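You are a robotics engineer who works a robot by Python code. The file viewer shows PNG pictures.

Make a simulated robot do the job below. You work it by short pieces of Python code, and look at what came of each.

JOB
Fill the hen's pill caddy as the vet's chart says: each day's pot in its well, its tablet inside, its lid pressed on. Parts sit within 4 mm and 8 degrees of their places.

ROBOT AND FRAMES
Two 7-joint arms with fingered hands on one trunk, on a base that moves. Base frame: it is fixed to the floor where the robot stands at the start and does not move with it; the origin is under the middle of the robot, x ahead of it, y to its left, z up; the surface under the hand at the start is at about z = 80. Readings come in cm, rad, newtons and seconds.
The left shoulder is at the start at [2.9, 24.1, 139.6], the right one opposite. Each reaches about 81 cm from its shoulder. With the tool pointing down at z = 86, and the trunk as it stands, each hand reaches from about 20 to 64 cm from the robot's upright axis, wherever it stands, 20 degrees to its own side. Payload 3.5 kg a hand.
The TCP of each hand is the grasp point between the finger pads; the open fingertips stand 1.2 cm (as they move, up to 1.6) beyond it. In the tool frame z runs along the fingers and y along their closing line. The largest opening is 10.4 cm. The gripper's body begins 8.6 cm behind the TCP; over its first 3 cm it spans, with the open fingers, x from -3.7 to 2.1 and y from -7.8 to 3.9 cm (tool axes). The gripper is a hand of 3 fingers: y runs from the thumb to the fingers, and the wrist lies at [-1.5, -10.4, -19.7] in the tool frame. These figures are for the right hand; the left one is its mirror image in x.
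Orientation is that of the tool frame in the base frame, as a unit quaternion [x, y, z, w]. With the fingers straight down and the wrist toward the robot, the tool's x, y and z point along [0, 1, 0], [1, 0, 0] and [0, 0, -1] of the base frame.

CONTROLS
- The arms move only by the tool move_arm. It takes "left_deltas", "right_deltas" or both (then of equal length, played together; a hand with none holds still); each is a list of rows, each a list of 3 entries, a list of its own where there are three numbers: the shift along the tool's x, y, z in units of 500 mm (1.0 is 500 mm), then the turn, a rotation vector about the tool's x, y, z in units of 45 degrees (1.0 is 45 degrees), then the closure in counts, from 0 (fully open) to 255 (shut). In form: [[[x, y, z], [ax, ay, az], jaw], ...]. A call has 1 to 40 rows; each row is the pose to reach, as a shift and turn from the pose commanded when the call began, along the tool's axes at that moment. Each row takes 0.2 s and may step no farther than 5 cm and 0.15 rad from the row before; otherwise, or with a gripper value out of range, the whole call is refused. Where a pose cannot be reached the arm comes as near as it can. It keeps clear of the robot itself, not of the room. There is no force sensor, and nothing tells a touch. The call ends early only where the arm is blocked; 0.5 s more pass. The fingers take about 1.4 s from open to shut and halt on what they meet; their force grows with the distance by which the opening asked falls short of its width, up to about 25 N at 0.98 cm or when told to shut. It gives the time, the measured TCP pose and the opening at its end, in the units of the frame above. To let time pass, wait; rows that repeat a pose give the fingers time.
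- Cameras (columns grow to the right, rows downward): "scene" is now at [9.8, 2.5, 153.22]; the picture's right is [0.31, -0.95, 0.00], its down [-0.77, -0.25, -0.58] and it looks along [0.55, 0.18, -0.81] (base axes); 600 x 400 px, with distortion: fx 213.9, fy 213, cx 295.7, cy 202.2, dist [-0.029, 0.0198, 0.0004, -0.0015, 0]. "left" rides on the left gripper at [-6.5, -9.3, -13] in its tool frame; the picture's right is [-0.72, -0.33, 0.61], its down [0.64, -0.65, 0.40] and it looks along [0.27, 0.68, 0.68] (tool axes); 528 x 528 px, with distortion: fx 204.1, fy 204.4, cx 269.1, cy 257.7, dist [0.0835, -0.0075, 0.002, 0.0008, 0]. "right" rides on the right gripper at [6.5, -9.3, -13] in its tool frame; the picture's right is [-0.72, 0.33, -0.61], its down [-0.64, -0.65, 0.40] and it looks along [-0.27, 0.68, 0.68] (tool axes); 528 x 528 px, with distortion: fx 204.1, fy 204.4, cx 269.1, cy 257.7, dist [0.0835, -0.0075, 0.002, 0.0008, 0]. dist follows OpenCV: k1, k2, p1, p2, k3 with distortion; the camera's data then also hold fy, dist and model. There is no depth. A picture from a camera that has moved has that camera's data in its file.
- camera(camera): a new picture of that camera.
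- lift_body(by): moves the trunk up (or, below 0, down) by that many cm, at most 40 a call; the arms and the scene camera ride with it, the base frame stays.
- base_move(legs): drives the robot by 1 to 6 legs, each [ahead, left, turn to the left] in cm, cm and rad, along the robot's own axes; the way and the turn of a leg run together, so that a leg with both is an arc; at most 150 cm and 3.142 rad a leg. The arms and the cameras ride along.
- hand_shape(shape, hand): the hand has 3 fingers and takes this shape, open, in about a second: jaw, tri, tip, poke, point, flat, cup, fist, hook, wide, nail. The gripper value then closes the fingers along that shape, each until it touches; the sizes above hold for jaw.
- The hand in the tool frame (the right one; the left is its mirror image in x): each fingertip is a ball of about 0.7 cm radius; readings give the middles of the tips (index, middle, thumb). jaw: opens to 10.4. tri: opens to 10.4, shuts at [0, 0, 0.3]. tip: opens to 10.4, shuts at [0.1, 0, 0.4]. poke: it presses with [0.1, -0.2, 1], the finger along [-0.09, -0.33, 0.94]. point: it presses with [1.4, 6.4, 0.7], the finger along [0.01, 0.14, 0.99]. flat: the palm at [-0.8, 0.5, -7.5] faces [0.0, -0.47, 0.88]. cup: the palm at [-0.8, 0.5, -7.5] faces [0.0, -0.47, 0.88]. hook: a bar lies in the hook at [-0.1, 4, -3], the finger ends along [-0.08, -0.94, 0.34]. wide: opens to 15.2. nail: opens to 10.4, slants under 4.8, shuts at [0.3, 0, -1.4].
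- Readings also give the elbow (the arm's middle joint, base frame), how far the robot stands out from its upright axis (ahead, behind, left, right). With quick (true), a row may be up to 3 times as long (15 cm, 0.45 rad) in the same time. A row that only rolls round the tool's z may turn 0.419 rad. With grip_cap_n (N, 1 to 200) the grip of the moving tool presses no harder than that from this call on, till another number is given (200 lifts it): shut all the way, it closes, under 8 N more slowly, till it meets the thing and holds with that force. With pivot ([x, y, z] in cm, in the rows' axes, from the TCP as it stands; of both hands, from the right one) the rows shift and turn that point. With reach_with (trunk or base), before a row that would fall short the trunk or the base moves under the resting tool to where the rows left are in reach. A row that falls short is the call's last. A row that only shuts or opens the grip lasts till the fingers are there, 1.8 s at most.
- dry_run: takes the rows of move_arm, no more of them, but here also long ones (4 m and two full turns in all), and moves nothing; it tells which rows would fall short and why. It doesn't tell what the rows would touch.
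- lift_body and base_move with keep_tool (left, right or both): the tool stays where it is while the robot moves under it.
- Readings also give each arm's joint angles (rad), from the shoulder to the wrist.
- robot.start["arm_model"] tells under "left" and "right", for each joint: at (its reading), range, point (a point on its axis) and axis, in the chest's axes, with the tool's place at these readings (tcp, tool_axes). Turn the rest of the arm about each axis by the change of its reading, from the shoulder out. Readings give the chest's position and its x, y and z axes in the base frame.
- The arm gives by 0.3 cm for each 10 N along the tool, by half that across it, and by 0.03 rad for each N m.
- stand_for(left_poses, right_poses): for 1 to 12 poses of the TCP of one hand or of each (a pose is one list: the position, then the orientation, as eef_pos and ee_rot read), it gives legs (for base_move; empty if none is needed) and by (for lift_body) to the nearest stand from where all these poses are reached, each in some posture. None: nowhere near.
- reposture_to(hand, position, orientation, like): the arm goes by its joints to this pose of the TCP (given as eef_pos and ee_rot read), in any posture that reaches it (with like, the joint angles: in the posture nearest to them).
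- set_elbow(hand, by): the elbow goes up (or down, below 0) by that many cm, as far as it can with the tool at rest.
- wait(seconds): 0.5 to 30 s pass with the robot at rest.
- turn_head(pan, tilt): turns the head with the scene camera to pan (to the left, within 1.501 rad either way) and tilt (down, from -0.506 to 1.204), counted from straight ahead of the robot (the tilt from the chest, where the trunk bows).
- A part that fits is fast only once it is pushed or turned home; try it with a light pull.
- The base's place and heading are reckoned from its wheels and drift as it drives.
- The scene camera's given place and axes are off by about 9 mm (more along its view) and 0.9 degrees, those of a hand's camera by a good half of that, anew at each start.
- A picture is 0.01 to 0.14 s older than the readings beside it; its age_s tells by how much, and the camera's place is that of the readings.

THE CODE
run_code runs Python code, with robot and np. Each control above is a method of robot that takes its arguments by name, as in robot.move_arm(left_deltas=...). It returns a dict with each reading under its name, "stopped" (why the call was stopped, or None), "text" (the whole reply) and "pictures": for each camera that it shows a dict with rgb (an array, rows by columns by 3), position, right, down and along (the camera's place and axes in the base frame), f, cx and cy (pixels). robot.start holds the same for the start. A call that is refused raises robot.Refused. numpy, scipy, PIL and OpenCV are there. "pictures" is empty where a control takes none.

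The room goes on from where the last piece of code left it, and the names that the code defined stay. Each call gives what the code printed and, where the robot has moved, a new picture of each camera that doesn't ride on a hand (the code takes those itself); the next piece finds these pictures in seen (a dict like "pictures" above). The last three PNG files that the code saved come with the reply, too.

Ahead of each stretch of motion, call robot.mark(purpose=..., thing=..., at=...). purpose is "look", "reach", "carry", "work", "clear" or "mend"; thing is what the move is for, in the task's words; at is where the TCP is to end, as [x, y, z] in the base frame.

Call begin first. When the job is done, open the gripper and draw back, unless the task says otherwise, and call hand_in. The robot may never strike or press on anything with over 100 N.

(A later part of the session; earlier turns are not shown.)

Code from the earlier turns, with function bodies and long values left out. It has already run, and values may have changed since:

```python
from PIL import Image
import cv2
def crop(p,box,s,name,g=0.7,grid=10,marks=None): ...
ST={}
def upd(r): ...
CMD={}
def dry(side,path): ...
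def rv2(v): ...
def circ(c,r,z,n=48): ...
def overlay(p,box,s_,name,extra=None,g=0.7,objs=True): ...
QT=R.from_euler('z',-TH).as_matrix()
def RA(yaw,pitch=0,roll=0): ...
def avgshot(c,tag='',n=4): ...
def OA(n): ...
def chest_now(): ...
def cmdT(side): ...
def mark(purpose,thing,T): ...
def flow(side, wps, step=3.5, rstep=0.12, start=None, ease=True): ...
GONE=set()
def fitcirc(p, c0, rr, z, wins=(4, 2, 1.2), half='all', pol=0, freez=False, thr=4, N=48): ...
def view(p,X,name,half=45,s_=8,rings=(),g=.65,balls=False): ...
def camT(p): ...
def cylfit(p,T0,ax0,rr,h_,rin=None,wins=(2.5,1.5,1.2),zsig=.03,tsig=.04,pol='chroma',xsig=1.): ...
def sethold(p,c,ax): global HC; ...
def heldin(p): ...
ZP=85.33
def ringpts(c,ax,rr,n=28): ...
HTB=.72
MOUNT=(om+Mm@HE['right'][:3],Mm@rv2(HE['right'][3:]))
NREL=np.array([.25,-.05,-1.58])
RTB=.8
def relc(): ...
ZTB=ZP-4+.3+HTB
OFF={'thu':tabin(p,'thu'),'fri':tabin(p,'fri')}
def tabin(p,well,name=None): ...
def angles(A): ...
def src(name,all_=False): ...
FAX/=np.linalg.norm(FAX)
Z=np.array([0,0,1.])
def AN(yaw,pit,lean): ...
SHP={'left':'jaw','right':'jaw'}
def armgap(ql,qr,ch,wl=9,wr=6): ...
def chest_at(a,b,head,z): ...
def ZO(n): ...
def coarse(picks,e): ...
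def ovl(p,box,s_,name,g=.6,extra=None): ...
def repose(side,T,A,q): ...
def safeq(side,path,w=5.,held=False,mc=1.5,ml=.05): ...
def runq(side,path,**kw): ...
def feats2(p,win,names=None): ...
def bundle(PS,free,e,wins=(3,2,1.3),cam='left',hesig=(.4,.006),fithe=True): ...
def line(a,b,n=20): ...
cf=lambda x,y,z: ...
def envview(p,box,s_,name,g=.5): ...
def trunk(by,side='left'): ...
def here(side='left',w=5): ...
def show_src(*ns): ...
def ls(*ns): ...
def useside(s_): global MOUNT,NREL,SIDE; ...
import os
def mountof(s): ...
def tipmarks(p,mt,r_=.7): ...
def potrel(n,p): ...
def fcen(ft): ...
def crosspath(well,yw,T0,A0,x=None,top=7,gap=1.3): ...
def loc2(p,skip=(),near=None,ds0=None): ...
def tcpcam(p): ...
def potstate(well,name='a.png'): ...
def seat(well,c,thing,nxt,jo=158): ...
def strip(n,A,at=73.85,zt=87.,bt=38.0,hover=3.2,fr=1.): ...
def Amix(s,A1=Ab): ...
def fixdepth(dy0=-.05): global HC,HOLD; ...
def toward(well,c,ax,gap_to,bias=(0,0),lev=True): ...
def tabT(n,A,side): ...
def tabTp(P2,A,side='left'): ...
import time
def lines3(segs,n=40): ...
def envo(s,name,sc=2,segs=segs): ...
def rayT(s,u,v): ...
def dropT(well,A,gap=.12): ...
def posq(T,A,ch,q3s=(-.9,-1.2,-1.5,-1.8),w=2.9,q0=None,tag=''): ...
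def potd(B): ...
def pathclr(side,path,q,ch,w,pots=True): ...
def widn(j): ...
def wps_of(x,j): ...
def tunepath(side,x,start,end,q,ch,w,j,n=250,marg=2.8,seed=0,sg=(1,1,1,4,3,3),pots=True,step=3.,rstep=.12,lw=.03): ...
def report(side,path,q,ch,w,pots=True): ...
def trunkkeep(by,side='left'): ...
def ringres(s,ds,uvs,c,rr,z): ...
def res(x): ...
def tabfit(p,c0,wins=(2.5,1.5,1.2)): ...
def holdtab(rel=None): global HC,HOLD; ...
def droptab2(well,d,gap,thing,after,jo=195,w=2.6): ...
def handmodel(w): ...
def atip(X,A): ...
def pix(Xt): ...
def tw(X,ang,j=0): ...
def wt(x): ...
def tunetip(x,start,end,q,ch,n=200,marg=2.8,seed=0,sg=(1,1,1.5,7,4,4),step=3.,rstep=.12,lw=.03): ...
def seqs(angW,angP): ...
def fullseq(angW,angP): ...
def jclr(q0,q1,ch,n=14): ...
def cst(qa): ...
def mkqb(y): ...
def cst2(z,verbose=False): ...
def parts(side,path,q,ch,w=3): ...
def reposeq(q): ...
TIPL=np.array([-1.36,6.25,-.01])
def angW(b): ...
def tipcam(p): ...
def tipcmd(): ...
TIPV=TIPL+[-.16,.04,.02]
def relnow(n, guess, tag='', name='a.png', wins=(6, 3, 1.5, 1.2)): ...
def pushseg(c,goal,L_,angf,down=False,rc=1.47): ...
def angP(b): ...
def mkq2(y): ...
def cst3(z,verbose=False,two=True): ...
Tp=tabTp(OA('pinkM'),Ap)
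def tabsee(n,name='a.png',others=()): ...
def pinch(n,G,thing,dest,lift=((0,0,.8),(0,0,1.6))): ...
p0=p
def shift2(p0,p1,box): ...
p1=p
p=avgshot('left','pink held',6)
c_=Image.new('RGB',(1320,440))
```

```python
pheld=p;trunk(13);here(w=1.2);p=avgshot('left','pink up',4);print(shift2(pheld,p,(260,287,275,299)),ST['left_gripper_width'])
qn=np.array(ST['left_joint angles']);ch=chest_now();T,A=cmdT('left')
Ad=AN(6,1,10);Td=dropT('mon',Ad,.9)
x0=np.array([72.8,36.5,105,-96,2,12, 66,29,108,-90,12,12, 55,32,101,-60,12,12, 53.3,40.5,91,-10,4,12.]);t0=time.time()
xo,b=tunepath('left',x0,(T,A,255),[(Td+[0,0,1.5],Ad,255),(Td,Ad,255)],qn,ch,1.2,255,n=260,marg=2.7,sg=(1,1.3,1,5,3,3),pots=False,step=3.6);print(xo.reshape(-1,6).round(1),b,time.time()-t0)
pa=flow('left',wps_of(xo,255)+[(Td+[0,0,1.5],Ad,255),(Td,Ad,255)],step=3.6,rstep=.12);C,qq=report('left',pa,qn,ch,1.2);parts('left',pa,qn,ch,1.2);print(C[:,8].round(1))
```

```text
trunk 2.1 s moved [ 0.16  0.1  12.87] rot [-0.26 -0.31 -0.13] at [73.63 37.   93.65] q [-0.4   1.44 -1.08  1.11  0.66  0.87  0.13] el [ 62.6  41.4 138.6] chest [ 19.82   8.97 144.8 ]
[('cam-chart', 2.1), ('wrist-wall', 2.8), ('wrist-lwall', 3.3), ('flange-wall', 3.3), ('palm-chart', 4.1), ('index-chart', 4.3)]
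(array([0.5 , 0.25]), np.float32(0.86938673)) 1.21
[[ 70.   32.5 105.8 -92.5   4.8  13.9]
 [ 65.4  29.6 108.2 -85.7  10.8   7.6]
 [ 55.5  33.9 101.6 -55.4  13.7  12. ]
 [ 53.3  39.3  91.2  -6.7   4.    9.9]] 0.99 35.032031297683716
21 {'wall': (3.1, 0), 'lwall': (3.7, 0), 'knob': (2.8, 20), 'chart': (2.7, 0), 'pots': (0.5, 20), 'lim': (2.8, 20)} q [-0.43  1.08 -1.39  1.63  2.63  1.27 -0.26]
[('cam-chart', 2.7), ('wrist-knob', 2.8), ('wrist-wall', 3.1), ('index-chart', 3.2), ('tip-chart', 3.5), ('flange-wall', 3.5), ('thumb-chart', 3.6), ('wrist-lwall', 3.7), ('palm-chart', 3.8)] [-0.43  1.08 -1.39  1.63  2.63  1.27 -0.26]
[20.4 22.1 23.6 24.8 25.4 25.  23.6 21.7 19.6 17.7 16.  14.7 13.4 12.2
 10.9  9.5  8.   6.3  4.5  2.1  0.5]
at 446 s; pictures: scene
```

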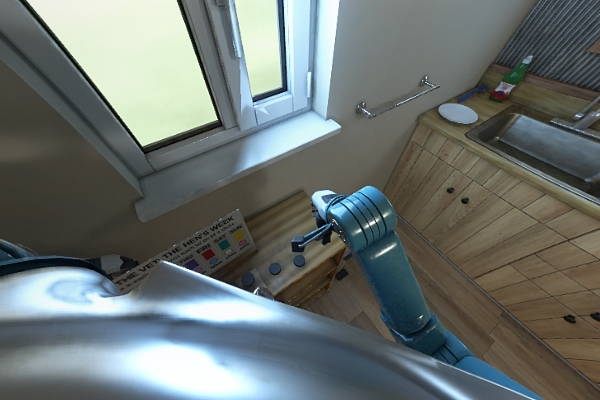

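```python
pa=flow('left',wps_of(xo,255)+[(Td+[0,-.1,1.5],Ad,255),(Td+[0,-.1,0],Ad,255)],step=3.4,rstep=.115);assert dry('left',pa).startswith('every');runq('left',pa);XCR=xo.copy()
def tabover(well):
    holdtab();p=avgshot('left','tab over '+well,5);loc2(p,near=OA(well));c0=heldin(p)[0];n='p_'+well
    c,ax,info=cylfit(p,c0,Z,RTB,HTB,None,wins=(4,2.5,1.2),pol=0,zsig=.03,tsig=.1);sethold(p,c,ax);f_=fitcirc(p,OA(n),1.43,ZP,wins=(2,1.2));mid=c-ax*HTB/2
    print('tab',c,'by fingers',c0,info,'tilt',np.degrees(ax[:2]),'in tool',relc(),'pot',OA(n),f_,'corr',OA(n)-mid[:2],'gap',c[2]-HTB-ZP,ST['left_fingertips'],ST['left_gripper_width'])
    overlay(p,(245,270,305,330),12,'a.png',extra=np.concatenate([ringpts(c,ax,RTB,20),ringpts(c-HTB*ax,ax,RTB,20),circ(OA(n),1.43,ZP,28)])@QT,objs=False,g=.6);crop(p,(245,270,305,330),12,'b.png',g=.6);return p,c,ax
p,c,ax=tabover('mon')
```

```text
t 450.5 at [53.25 43.56 85.62] err [-0.03  0.07  0.18] rot [ 0.26  0.27 -0.05] w 1.13 el [ 56.1  43.  129.7] chest 144.81
   q [-0.42  1.09 -1.41  1.65  2.65  1.28 -0.26]
loc [ 0.12  0.15  0.07  0.04 -0.05  0.03] ['p_wed 0.09']
tab [53.13 42.84 87.14] by fingers [53.1  43.06 87.14] {1: (20, -0.01), 2: (13, 0.01), 5: (8, 0.05)} tilt [-1.16 -6.31] in tool [-0.52 -0.13 -1.56] pot [53.26 43.06] (array([53.25, 42.96, 85.33]), 28, 0.1) corr [0.12 0.18] gap 1.0933211201302555 [[-0.35, 1.21, -1.43], [0.77, -0.28, -5.55], [-0.23, -1.48, -1.5]] 1.13
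at 450 s; pictures: scene, a.png, b.png
```

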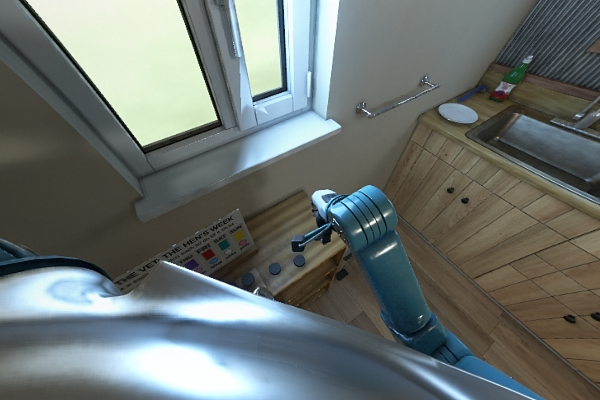

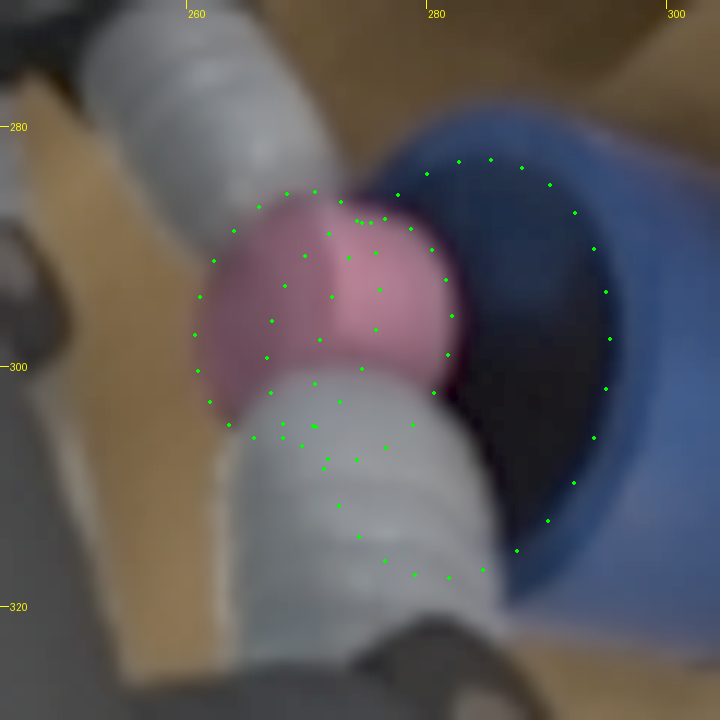

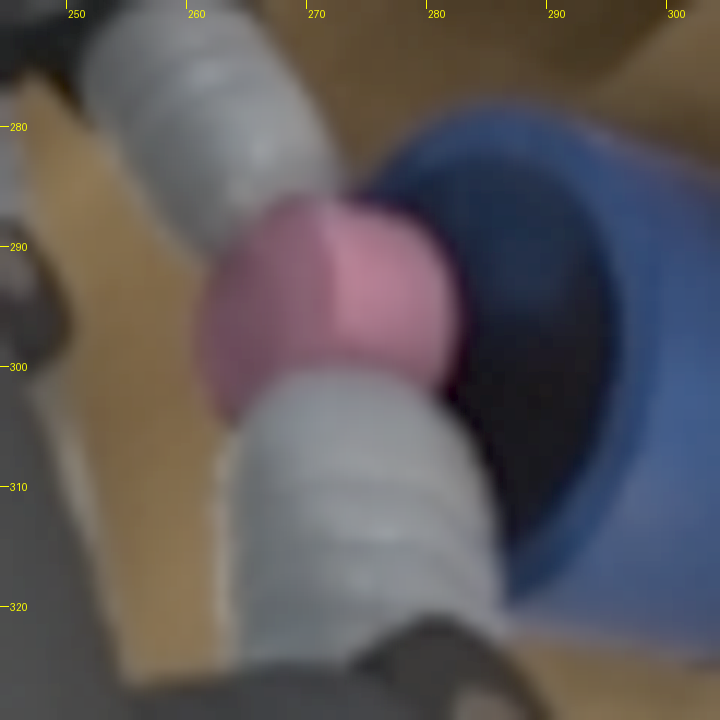

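```python
droptab2('mon',(.11,.09),1.07,'pink tablet for MON',[(np.array([53.3,40.,91.5]),AN(-8,4,10),185)])
p=avgshot('left','mon dropped',6);loc2(p,near=OA('mon'));c=OA('p_mon');print(camT(p)[0]);view(p,np.r_[c,ZP-.3],'a.png',half=30,s_=12,g=.4,rings=[(c,1.43,ZP),(c,RTB,ZTB)])
Aw2=AN(-92.5,1,14);Tw2=tabTp(OA('w2'),Aw2);print(Tw2);qn=np.array(ST['left_joint angles']);ch=chest_now();T,A=cmdT('left')
for cam,ang in(((52.5,42,120),(-80,0,3)),((52.5,42.5,120),(-88,0,4))):
    A_=AN(*ang);print(np.array(cam)-A_@MOUNT[0])
```

```text
t 452.4 at [53.26 43.62 84.79] err [-0.13  0.04  0.28] rot [ 0.27  0.28 -0.12] w 2.46 el [ 55.9  42.6 129.1] chest 144.81
4 [('wrist-knob', (2.8, 0)), ('index-chart', (3.1, 0)), ('index-foot', (5.0, 0)), ('elbow-lwall', (6.0, 1))] lim 0.23 (5, 0) q6 1.28 self 15.3 ik 0.0 dq 0.1 q [-0.44  1.21 -1.46  1.89  2.46  1.47 -0.41] el [ 58.  43. 133.]
t 453.7 at [53.31 40.15 91.65] err [0.01 0.15 0.15] rot [0.32 0.23 0.07] w 2.83 el [ 58.   43.5 132.7] chest 144.81
   q [-0.45  1.21 -1.45  1.9   2.47  1.46 -0.43]
loc [ 0.06  0.17  0.25  0.06 -0.09  0.06] ['l_thu 0.25', 'p_tue 0.58', 'p_mon 0.11', 'p_wed 0.19']
[ 42.13  32.54 103.1 ]
[76.48 36.72 79.41]
[ 61.42  34.37 106.92]
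[ 60.5   33.71 107.05]
at 454 s; pictures: scene, a.png
```

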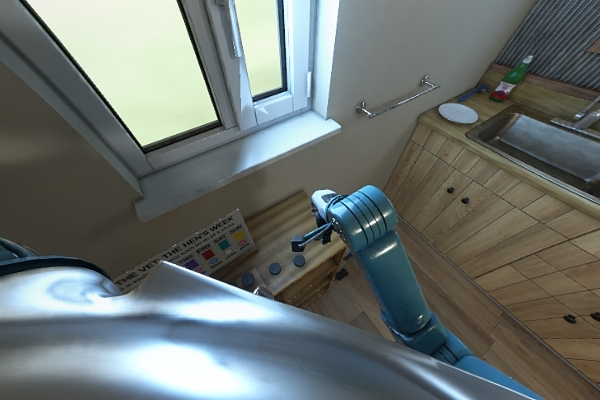

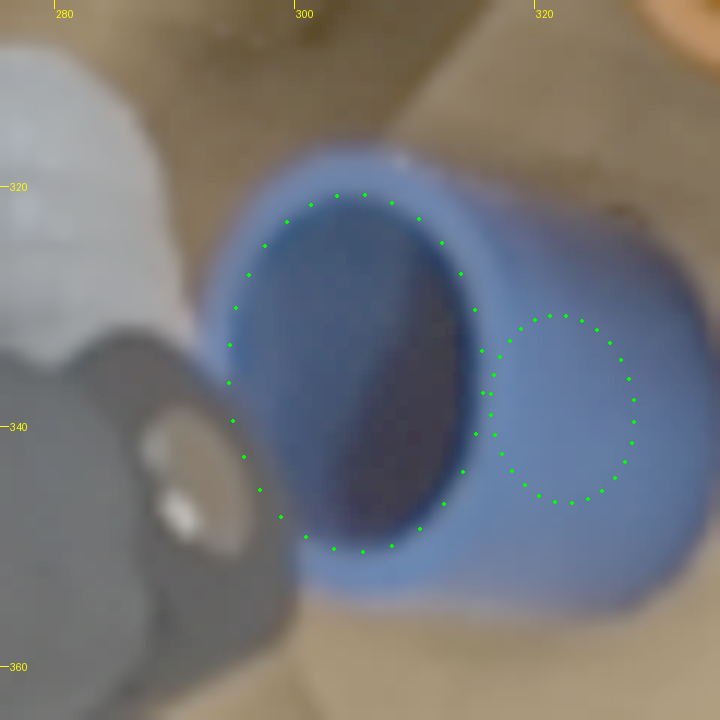

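```python
Lk=(np.array([60.8,32.5,107.5]),AN(-86,0,4),185)
pa=flow('left',[(np.array([54.5,35.5,101.]),AN(-50,12,10),185),Lk],step=4.2,rstep=.135);C,qq=report('left',pa,qn,ch,2.9);parts('left',pa,qn,ch,2.9);assert C[:,:8].min()>2.3 and C[:,9].min()>1.5 and dry('left',pa).startswith('every')
mark('reach','white tablet for WED',Tw2);runq('left',pa)
p=avgshot('left','mon from above',8);loc2(p,near=OA('mon'));OFF['mon']=tabin(p,'mon','a.png');print(tabin(p,'tue'))
```

```text
12 {'lwall': (3.8, 6)} q [-0.47  2.01 -1.41  2.1   1.35  0.93 -0.42]
[('wrist-lwall', 3.8), ('forearm-lwall', 4.6), ('wrist-knob', 4.7), ('index-chart', 5.2), ('flange-knob', 5.5), ('tip-chart', 5.9), ('elbow-lwall', 5.9), ('middle-chart', 6.0), ('flange-lwall', 6.6)] [-0.47  2.01 -1.41  2.1   1.35  0.93 -0.42]
t 456.6 at [ 60.87  32.47 107.7 ] err [ 0.07 -0.03  0.2 ] rot [ 0.37  0.07 -0.34] w 2.83 el [ 65.8  35.  153.7] chest 144.81
   q [-0.5   2.02 -1.38  2.11  1.36  0.94 -0.43]
loc [ 0.03  0.04  0.05  0.02 -0.02 -0.02] ['p_tue 0.18', 'p_wed 0.22']
mon tablet offset [-0.16 -0.08] = 0.18 match 0.98 view 4
tue tablet offset [ 0.  -0.6] = 0.6 match 0.97 view 7
[ 0.  -0.6]
at 457 s; pictures: scene, a.png
```

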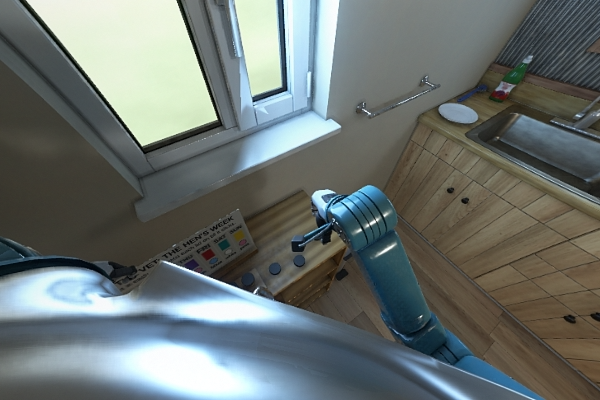

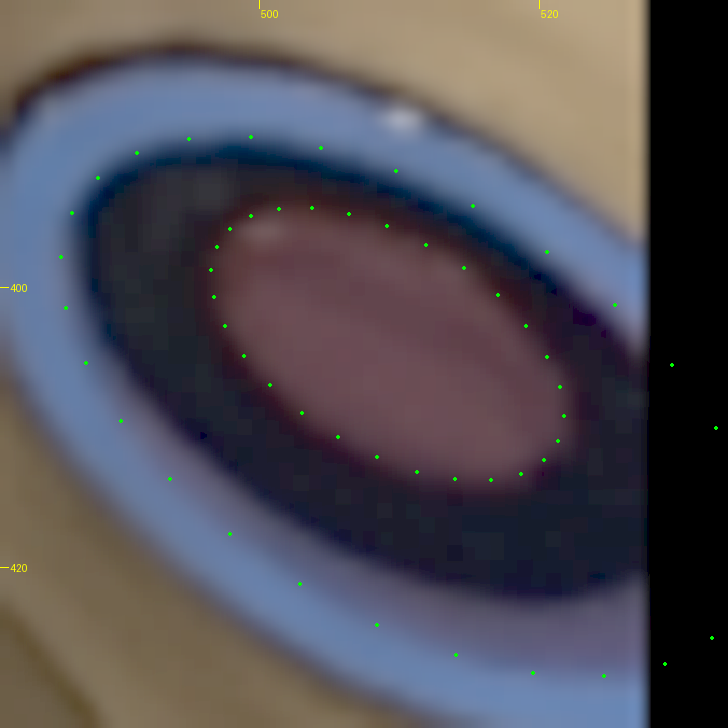

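```python
qn=np.array(ST['left_joint angles']);ch=chest_now();T,A=cmdT('left');Hs=np.array([74.7,36.8,97.5]);As=AN(-94,1,14)
xo,b=tunepath('left',np.array([68,32,108,-90,3,9, 73,35,104,-94,1,13.]),(T,A,185),[(Hs,As,185)],qn,ch,2.9,185,n=100,marg=2.8,sg=(.8,1,.8,3,2,2),pots=False,step=3.6);print(xo.reshape(-1,6).round(1))
pa=flow('left',wps_of(xo,185)+[(Hs,As,185)],step=3.8,rstep=.13);C,qq=report('left',pa,qn,ch,2.9);assert C[:,:8].min()>2.3 and C[:,9].min()>1.5 and dry('left',pa).startswith('every')
runq('left',pa);trunk(-14.3);here(w=2.9)
Hq=Tw2+[-.05,0,1.7];pa=flow('left',[(Hq,Aw2,185)],step=1.3);qn=np.array(ST['left_joint angles']);ch=chest_now();C,qq=report('left',pa+[(Tw2,Aw2,185)],qn,ch,2.9,False);parts('left',pa+[(Tw2,Aw2,185)],qn,ch,2.9)
```

```text
[[ 68.   33.3 108.3 -90.    3.    9. ]
 [ 72.   35.  104.  -91.9   1.   13. ]]
7 {'wall': (3.3, 6), 'lwall': (4.0, 6), 'chart': (3.8, 6)} q [-0.52  1.6  -1.08  1.3   0.93  0.89 -0.05]
t 458.4 at [74.7  36.77 97.67] err [-0.   -0.03  0.17] rot [ 0.11  0.23 -0.13] w 2.83 el [ 64.1  40.5 142.6] chest 144.81
   q [-0.49  1.6  -1.1   1.3   0.92  0.88 -0.05]
trunk 2.2 s moved [ -0.09   0.04 -14.11] rot [ 0.13 -0.02 -0.1 ] at [74.6  36.82 83.56] q [-0.39  1.61 -1.21  1.31  0.97  0.92 -0.1 ] el [ 65.   39.1 128.5] chest [ 20.74   7.65 130.61]
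[('cam-chart', 2.0), ('wrist-chart', 3.2), ('flange-wall', 3.3), ('forearm-chart', 3.4), ('wrist-wall', 3.5), ('middle-wall', 3.8)]
5 {'wall': (1.6, 4), 'lwall': (4.0, 4), 'chart': (1.9, 4)} q [-0.31  1.43 -1.15  1.07  0.78  0.89  0.07]
[('flange-wall', 1.6), ('wrist-wall', 1.8), ('middle-wall', 1.9), ('cam-chart', 2.1), ('palm-wall', 2.5), ('forearm-chart', 2.7), ('tip-wall', 3.1), ('thumb-wall', 3.2), ('wrist-chart', 3.5)] [-0.31  1.43 -1.15  1.07  0.78  0.89  0.07]
at 461 s; pictures: scene
```

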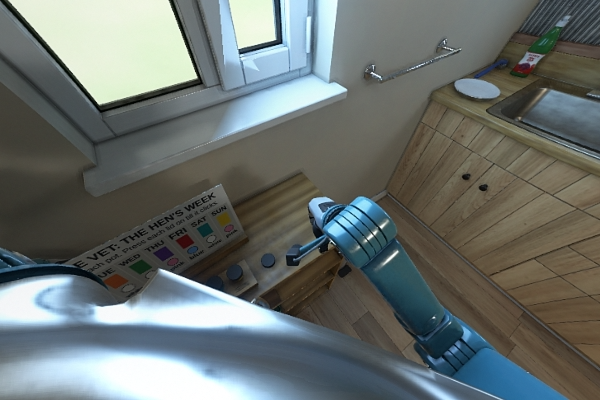

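```python
pa=flow('left',[(Hq+[-.1,0,0],Aw2,185)],step=1.3);assert dry('left',pa).startswith('every');runq('left',pa)
p,c,rel=tabsee('w2');print(Tw2,OA('w2'));T,A=cmdT('left');o,M=camT(p);ray_=MOUNT[1]@(M.T@(c-o))
for dz in(-.2,-.1,0,.1):
    oc=T+A@MOUNT[0]+[0,0,dz];d=A@ray_;X=oc+d*(80.88-oc[2])/d[2];print(dz,X,X-A@NREL)
```

```text
t 461.9 at [76.46 36.63 80.94] err [ 0.13 -0.09 -0.17] rot [-0.01  0.02  0.09] w 2.83 el [ 64.1  39.9 125.4] chest 130.6
   q [-0.34  1.49 -1.16  1.15  0.85  0.89  0.03]
no features
w2 (array([75.62, 37.46, 80.88]), 35, 0.09) in tool [-0.7  -0.46 -0.31] G [76.22 37.11 79.76] tcp by cam - cmd [ 0.02  0.24 -0.35] [[-0.25, 2.27, -1.26], [0.96, -0.39, -4.7], [-0.16, -2.24, -1.48]]
[76.48 36.72 79.41] [75.86 36.83]
-0.2 [75.72 37.09 80.88] [76.34 36.98 79.41]
-0.1 [75.8  37.   80.88] [76.42 36.9  79.41]
0 [75.87 36.92 80.88] [76.49 36.82 79.41]
0.1 [75.95 36.84 80.88] [76.57 36.74 79.41]
at 462 s; pictures: scene, a.png
```

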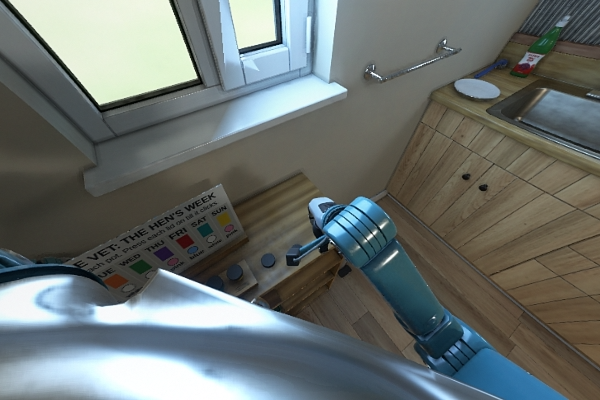

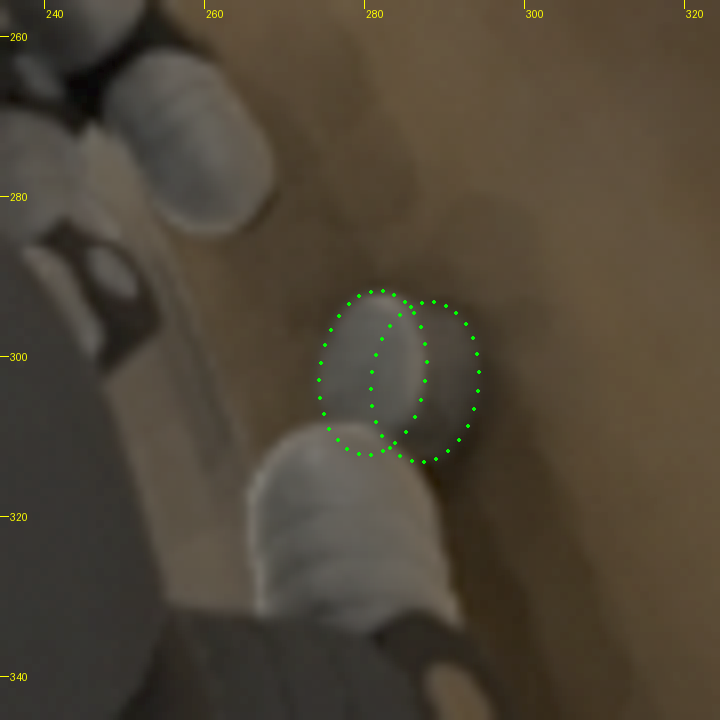

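```python
t=src('pinch')[-1][1].replace('(G,A,185),(G,A,255)]','(G,A,185),(G,A,255),(G,A,255)]');exec(t,globals())
p=pinch('w2',np.array([76.33,36.92,79.5]),'white tablet for WED',dropT('wed',AN(-25,1,14)),lift=((-.1,0,.8),(-.8,0,1.7),(-1.6,0,3.)));pheld=p
```

```text
t 463.6 at [76.42 36.67 79.52] err [ 0.09 -0.25  0.02] rot [-0.13  0.15  0.19] w 1.54 el [ 63.5  40.  123.5] chest 130.56
   q [-0.32  1.43 -1.16  1.08  0.8   0.89  0.06]
[[-0.27, 1.26, -1.4], [0.96, -0.39, -4.7], [-0.1, -1.64, -1.47]]
t 464.6 at [74.72 36.78 82.26] err [-0.01 -0.14 -0.24] rot [0.09 0.01 0.22] w 1.08 el [ 64.9  39.6 127.5] chest 130.55
   q [-0.4   1.56 -1.18  1.27  0.97  0.91 -0.08]
[[-0.27, 1.23, -1.46], [0.76, -0.37, -5.33], [-0.34, -1.55, -1.47]]
at 465 s; pictures: scene, c.png
```

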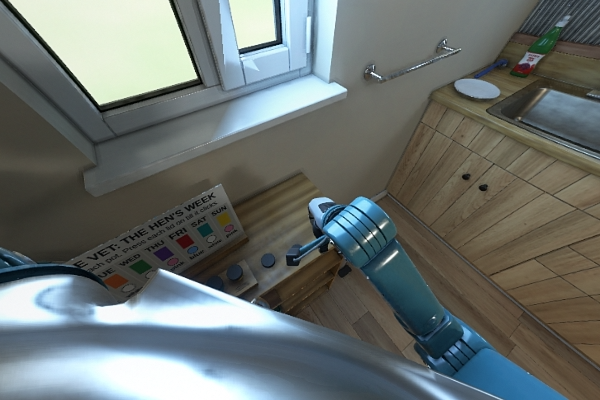

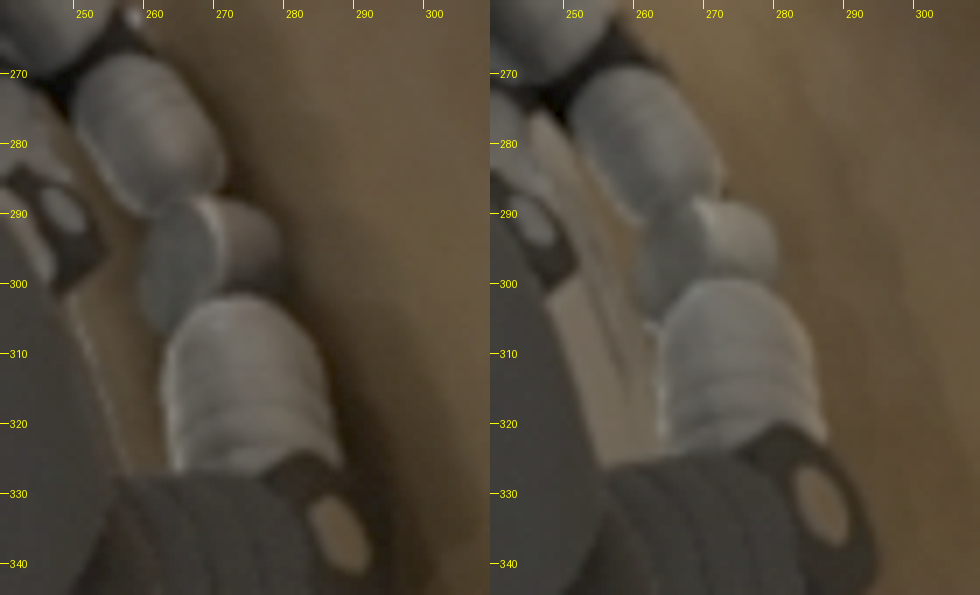

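```python
trunk(14.3);here(w=1.2);p=avgshot('left','w2 up',4);print(shift2(pheld,p,(260,287,280,299)),ST['left_gripper_width']);assert ST['left_gripper_width']>.8
qn=np.array(ST['left_joint angles']);ch=chest_now();T,A=cmdT('left')
Ad=AN(-35,1,13);Td=dropT('wed',Ad,.9)
x0=np.array([71,33,105.8,-92.5,5,14, 65.4,29,108.2,-86,11,9, 55.5,29.5,100,-60,11,13.]);E_=[(Td+[0,0,3.5],Ad,255),(Td,Ad,255)]
xo,b=tunepath('left',x0,(T,A,255),E_,qn,ch,1.2,255,n=120,marg=2.7,sg=(1,1.3,1,5,3,3),pots=False,step=3.6);print(xo.reshape(-1,6).round(1),b)
pa=flow('left',wps_of(xo,255)+[(Td+[0,-.1,3.5],Ad,255),(Td+[0,-.1,0],Ad,255)],step=3.4,rstep=.115);C,qq=report('left',pa,qn,ch,1.2);assert C[:,:8].min()>2.1 and C[:,9].min()>1.5 and dry('left',pa).startswith('every')
runq('left',pa);p,c,ax=tabover('wed')
```

```text
trunk 2.3 s moved [ 0.16  0.01 14.3 ] rot [-0.1   0.12 -0.01] at [74.88 36.79 96.56] q [-0.43  1.56 -1.14  1.27  0.92  0.86 -0.03] el [ 63.6  41.  141.6] chest [ 19.89   9.07 144.83]
[('cam-chart', 2.8), ('flange-wall', 3.2), ('wrist-wall', 3.5), ('middle-wall', 3.5), ('wrist-lwall', 4.1), ('palm-wall', 4.1)]
(array([1.25, 0.25]), np.float32(0.89568293)) 1.08
[[ 71.   33.4 105.3 -92.5   5.   14. ]
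 [ 65.4  29.5 108.2 -86.   10.2   9.8]
 [ 55.5  29.5  99.8 -58.3  11.   13. ]] 0.69
16 {'wall': (3.6, 0), 'chart': (3.7, 4), 'pots': (0.5, 15)} q [-0.3   1.07 -1.43  1.72  2.32  1.23 -0.85]
t 470.6 at [53.75 31.56 85.36] err [-0.02  0.1  -0.11] rot [ 0.14 -0.33 -0.48] w 1.08 el [ 56.5  41.4 128.5] chest 144.84
   q [-0.3   1.06 -1.43  1.72  2.31  1.23 -0.85]
loc [ 0.17  0.25  0.21  0.2  -0.07 -0.  ] ['l_fri 0.16', 'l_thu 0.20', 'p_mon 0.24']
tab [53.15 31.3  86.94] by fingers [53.26 31.31 86.94] {1: (14, 0.05), 2: (12, -0.04), 5: (3, 0.06)} tilt [-2.91 -2.84] in tool [-0.32 -0.15 -1.54] pot [53.37 31.11] (array([53.31, 31.09, 85.33]), 29, 0.19) corr [ 0.2  -0.21] gap 0.8914491015216441 [[-0.27, 1.23, -1.46], [0.78, -0.28, -5.6], [-0.23, -1.37, -1.55]] 1.08
at 471 s; pictures: scene, a.png, b.png
```

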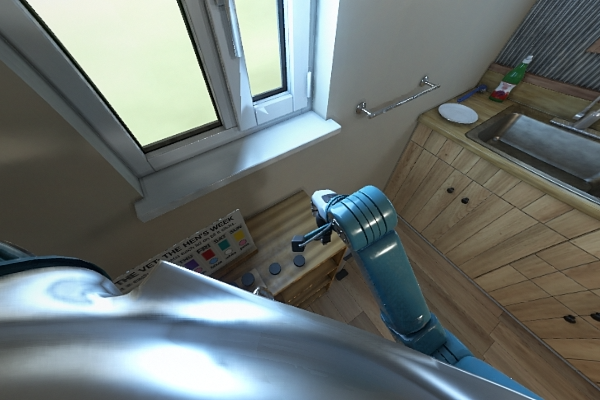

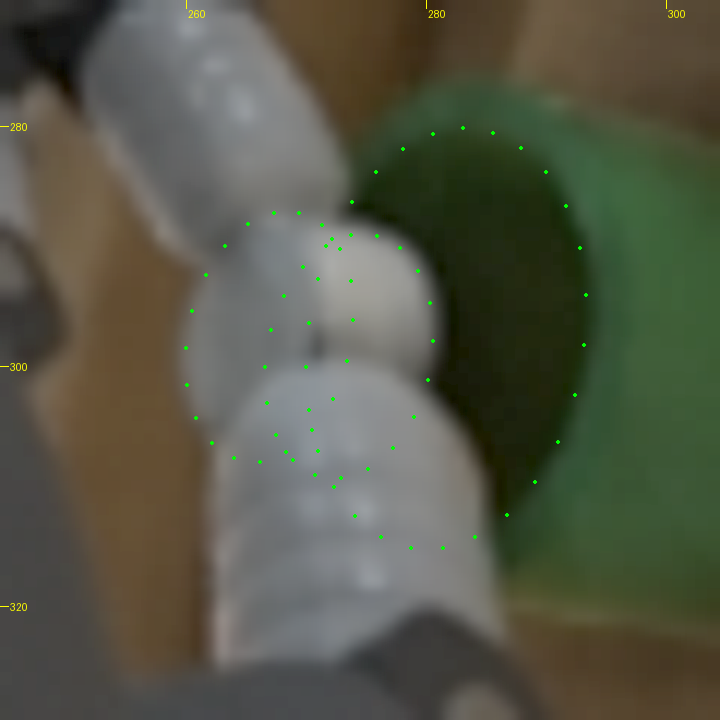

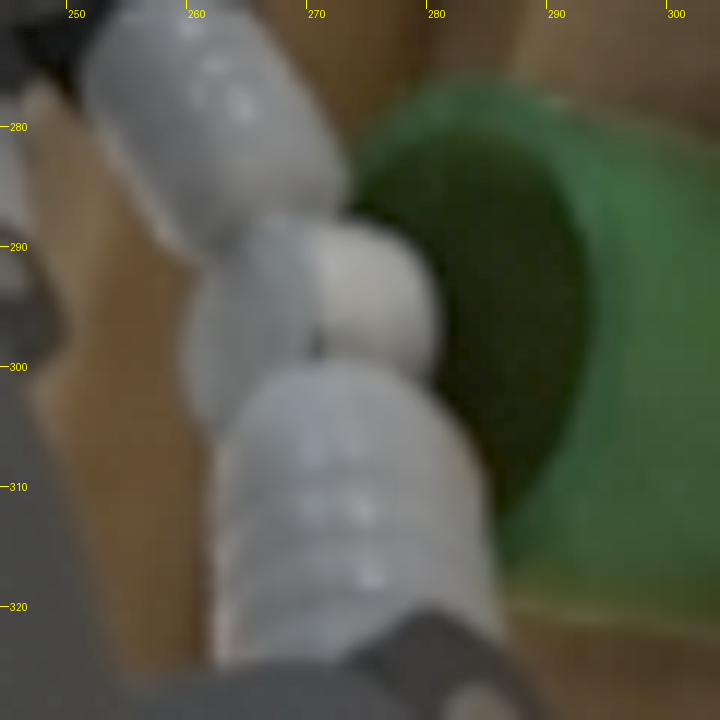

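```python
AL2=AN(-72,-2,0);TL2=np.array([50.6,33.6,106.5])-AL2@MOUNT[0];print(TL2)
T,A=cmdT('left');pa=flow('left',[(T+[0,0,1.5],A,188),(np.array([55.5,29.5,90.5]),AN(-50,0,8),185),(TL2,AL2,185)],step=3.2);report('left',pa,np.array(ST['left_joint angles']),chest_now(),2.9)
droptab2('wed',(.15,-.21),.87,'white tablet for WED',[(np.array([55.5,29.5,90.5]),AN(-50,0,8),185),(TL2,AL2,185)])
p=avgshot('left','wed from above',8);loc2(p,near=OA('wed'));OFF['wed']=tabin(p,'wed','a.png');print(tabin(p,'tue','b.png'));overlay(p,(0,0,528,528),2,'c.png',objs=False,g=.6)
```

```text
[59.69 27.52 92.74]
8 {'chart': (1.9, 7), 'pots': (2.2, 0)} q [-0.15  1.51 -1.42  1.84  1.71  0.59 -0.6 ]
t 472.5 at [53.92 31.35 84.69] err [-0.    0.1  -0.05] rot [ 0.15 -0.23  0.21] w 2.61 el [ 56.7  41.2 128.2] chest 144.84
8 [('middle-chart', (1.9, 7)), ('index-chart', (5.6, 0)), ('index-foot', (6.1, 0)), ('wrist-knob', (7.8, 0))] lim 0.54 (5, 0) q6 0.59 self 14.9 ik 0.0 dq 0.14 q [-0.15  1.51 -1.42  1.84  1.71  0.59 -0.6 ] el [ 64.  41. 140.]
t 474.5 at [59.65 27.48 92.72] err [-0.04 -0.05 -0.02] rot [ 0.36 -0.2  -0.16] w 2.76 el [ 63.3  40.7 139.9] chest 144.84
   q [-0.17  1.5  -1.4   1.84  1.72  0.59 -0.62]
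loc [ 0.06  0.03  0.11 -0.02 -0.04  0.14] ['lidA 0.64', 'l_thu 0.18', 'p_tue 0.30', 'p_wed 0.22']
wed tablet offset [-0.44 -0.52] = 0.68 match 0.94 view 11
tue tablet offset [ 0.   -0.68] = 0.68 match 0.98 view 12
[ 0.   -0.68]
at 474 s; pictures: scene, a.png, b.png, c.png
```

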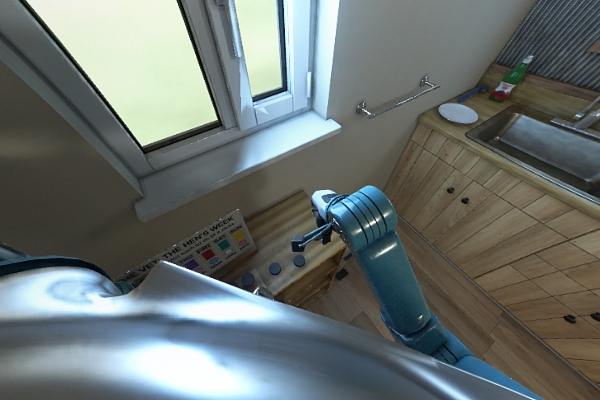

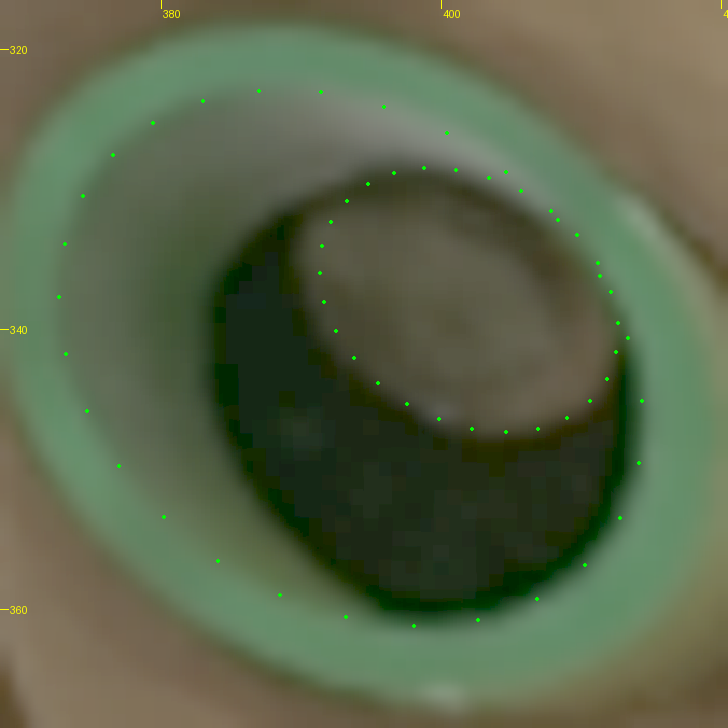

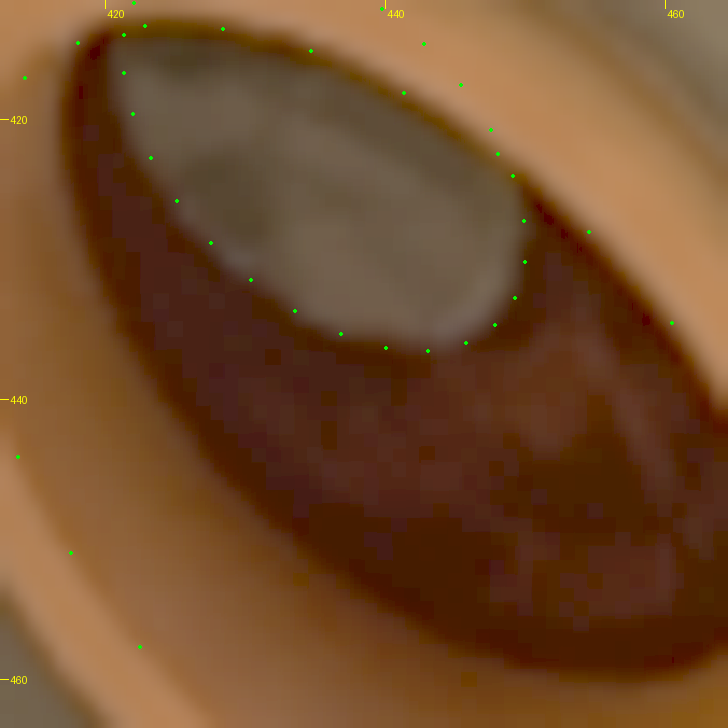

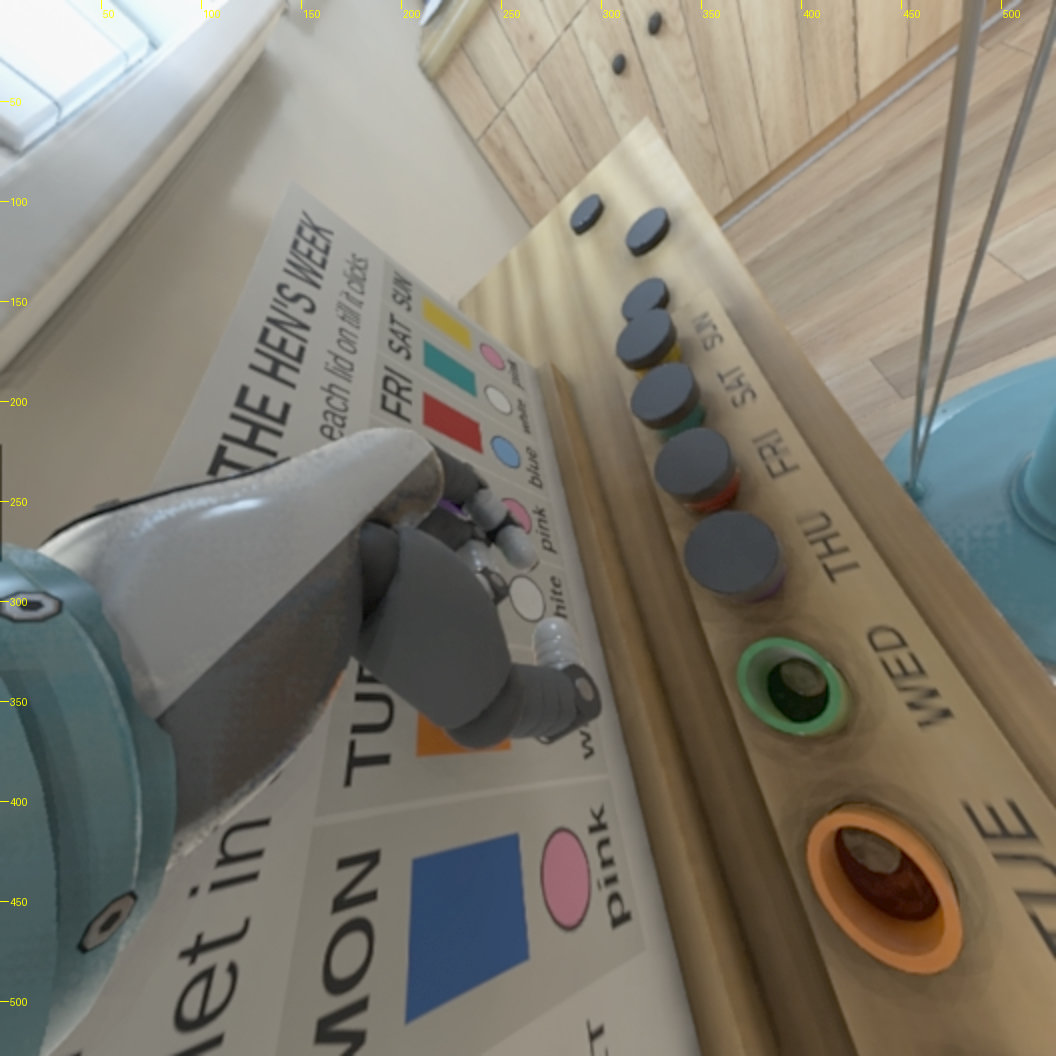

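```python
import linecache
cells={k:''.join(v[2]) for k,v in linecache.cache.items() if k.startswith('code') and len(v)>2}
FAXL=FAX*[-1,1,1]
def pointL(yaw,dvec):
    A=RA(yaw,0,0);f0=A@FAXL;d=np.array(dvec,float);d/=np.linalg.norm(d);v=np.cross(f0,d);return rv2(v/np.linalg.norm(v)*np.arcsin(np.linalg.norm(v)))@A
def ballT(X,A): return np.array(X,float)+[0,0,.72]-A@TIPL
ow,ot=np.array([-.43,-.5]),np.array([0,-.66]);Anw=pointL(-58,np.r_[ow*.1,-1]);Ant=pointL(-58,np.r_[ot*.1,-1]);print(angles(Anw),angles(Ant))
mark('reach','white tablet in the WED pot, to centre it',ballT(np.r_[OA('p_wed')+ow*.85,ZTB],Anw))
r=upd(robot.hand_shape(shape='point',hand='left'));CMD['left'][2]=0;SHP['left']='point'
qn=np.array(ST['left_joint angles']);ch=chest_now();Xh=np.r_[OA('p_wed')+ow*.2,ZP+.45];e_=np.array([0,.15,.1])
pa=flow('left',[(ballT(Xh+[1,-1.5,3.5],Anw)-e_,Anw,0),(ballT(Xh,Anw)-e_,Anw,0)],step=2.6,rstep=.1);C,qq=report('left',pa,qn,ch,3);parts('left',pa+[(ballT(np.r_[OA('p_wed'),ZTB],Anw),Anw,0),(ballT(np.r_[OA('p_tue'),ZP+2],Ant),Ant,0),(ballT(np.r_[OA('p_tue'),ZTB],Ant),Ant,0)],qn,ch)
assert C[:,:8].min()>1.5 and dry('left',pa).startswith('every');runq('left',pa)
def ballnow(well):
    p=avgshot('left','tip '+well,4);loc2(p,near=OA(well));o,M=camT(p);X=o+M@(MOUNT[1].T@(TIPV-MOUNT[0]));print('ball bottom by camera',X-[0,0,.72],'cmd',tipcmd()-[0,0,.72],'pot',OA('p_'+well),ST['left_fingertips'])
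    overlay(p,(225,200,325,300),7,'a.png',extra=np.concatenate([circ(OA('p_'+well),1.43,ZP,28),ringpts(X,M[:,2],.7,16)])@QT,objs=False,g=.55);return X-[0,0,.72],p
Xt,p=ballnow('wed')
```

```text
[-59.54 -16.27  -3.02] [-58.76 -14.24  -1.41]
7 {'chart': (2.7, 0), 'pots': (0.1, 6)} q [-0.29  1.36 -1.51  1.75  1.96  0.64 -0.63]
[('wrist-lwall', 0.5), ('cam-knob', 1.4), ('forearm-lwall', 2.3), ('middle-chart', 2.7), ('flange-lwall', 2.8), ('palm-chart', 3.0), ('flange-chart', 3.9), ('tip-chart', 4.3), ('index-chart', 4.4)] [-0.38  1.21 -1.53  1.41  1.69  0.75 -0.32]
t 477.9 at [51.38 36.78 87.99] err [-0.02  0.04 -0.08] rot [ 0.16 -0.32 -0.02] w 9.61 el [ 61.1  41.9 136. ] chest 144.84
   q [-0.3   1.35 -1.49  1.74  1.96  0.64 -0.64]
loc [ 0.23  0.06  0.1  -0.01 -0.13  0.03] ['l_sun 0.07', 'l_thu 0.14', 'p_mon 0.09']
ball bottom by camera [53.15 31.01 85.64] cmd [53.28 30.86 85.68] pot [53.37 31.11] [[-1.38, 6.12, 0.06], [0.99, -0.75, -5.83], [-1.7, 3.08, -2.74]]
at 478 s; pictures: scene, a.png
```

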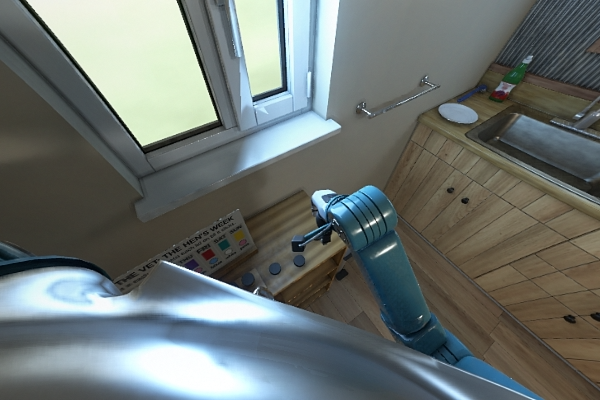

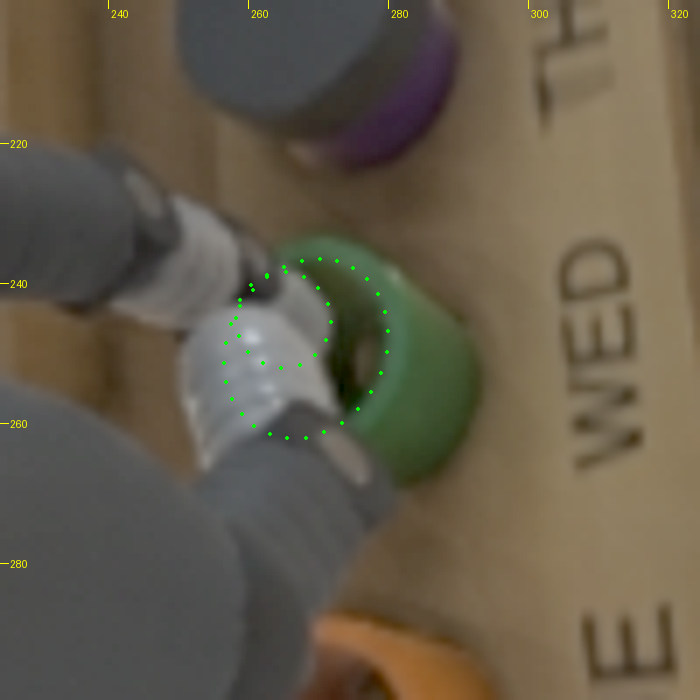

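```python
def nudgeL(well,Xt,off,to,press=.08,extra=.06):
    T,A=cmdT('left');c=OA('p_'+well);X1=np.r_[c+off*.85,ZTB-press];dv=np.r_[to-off,0];dv*=1+extra/np.linalg.norm(dv)
    Xs=[np.r_[c+off*.3,ZP-.9],np.r_[c+off*.65,ZTB+.9],X1+[0,0,.45],X1+[0,0,.15],X1,X1+dv*.25,X1+dv*.6,X1+dv,X1+dv,X1+dv+[0,0,.5],np.r_[c,ZP-1],np.r_[c,ZP+1]]
    return [(T+(np.array(X)-Xt),A,0) for X in Xs]
qn=np.array(ST['left_joint angles'])
for yw in(-40,-25,-15,-5,5):
    A_=pointL(yw,np.r_[ot*.1,-1]);print(yw,end=' ');parts('left',[(ballT(np.r_[OA('p_tue'),z_],A_),A_,0) for z_ in(88,85,ZTB)],qn,ch)
path=nudgeL('wed',Xt,ow,np.array([0,0.]));mark('work','slide the white tablet to the middle of the WED pot',path[7][0])
runq('left',path[:9]);print(ST['left_fingertips']);p=avgshot('left','wed pressed',3);loc2(p,near=OA('wed'));o,M=camT(p);print(o+M@(MOUNT[1].T@(TIPV-MOUNT[0]))-[0,0,.72]);crop(p,(225,200,325,300),7,'a.png',g=.5)
```

```text
-40 [('wrist-lwall', 2.0), ('forearm-lwall', 3.0), ('cam-knob', 3.5), ('flange-lwall', 3.9), ('wrist-knob', 4.0), ('flange-knob', 4.5), ('elbow-lwall', 5.0), ('index-foot', 6.0), ('tip-foot', 6.0)] [-0.4   1.18 -1.52  1.49  1.92  0.81 -0.27]
-25 [('wrist-knob', 2.6), ('flange-knob', 3.4), ('wrist-lwall', 3.9), ('forearm-lwall', 4.5), ('elbow-lwall', 5.4), ('flange-lwall', 5.4), ('index-foot', 5.9), ('tip-foot', 6.0), ('cam-knob', 6.5)] [-0.41  1.17 -1.5   1.57  2.1   0.86 -0.22]
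-15 [('wrist-knob', 1.9), ('flange-knob', 3.2), ('forearm-lwall', 5.3), ('elbow-lwall', 5.5), ('wrist-lwall', 5.6), ('index-foot', 5.9), ('tip-foot', 6.0), ('flange-lwall', 6.7), ('forearm-knob', 6.9)] [-0.42  1.16 -1.48  1.62  2.23  0.89 -0.18]
-5 [('wrist-knob', 2.1), ('flange-knob', 3.6), ('index-foot', 5.9), ('elbow-lwall', 5.9), ('tip-foot', 5.9), ('forearm-lwall', 6.1), ('forearm-knob', 6.9), ('upper-lwall', 7.0), ('wrist-lwall', 7.3)] [-0.42  1.15 -1.46  1.67  2.35  0.92 -0.13]
5 [('wrist-knob', 3.2), ('flange-knob', 4.4), ('index-foot', 5.9), ('tip-foot', 5.9), ('elbow-lwall', 6.4), ('forearm-lwall', 6.9), ('upper-lwall', 7.1), ('forearm-knob', 7.4), ('index-chart', 7.8)] [-0.41  1.14 -1.43  1.71  2.47  0.95 -0.08]
t 480.2 at [51.66 36.83 84.79] err [-0.06 -0.13  0.09] rot [-0.2  -0.37 -0.25] w 0.0 el [ 60.2  42.  133.1] chest 144.82
   q [-0.29  1.25 -1.48  1.59  1.89  0.6  -0.56]
[[-1.35, 6.47, 0.06], [0.99, -0.75, -5.83], [-1.7, 3.08, -2.74]]
loc [ 0.31 -0.01  0.05 -0.01 -0.11 -0.  ] ['lidA 0.25', 'l_sun 0.14', 'l_thu 0.10', 'p_mon 0.10']
[53.52 31.07 82.45]
at 480 s; pictures: scene, a.png
```

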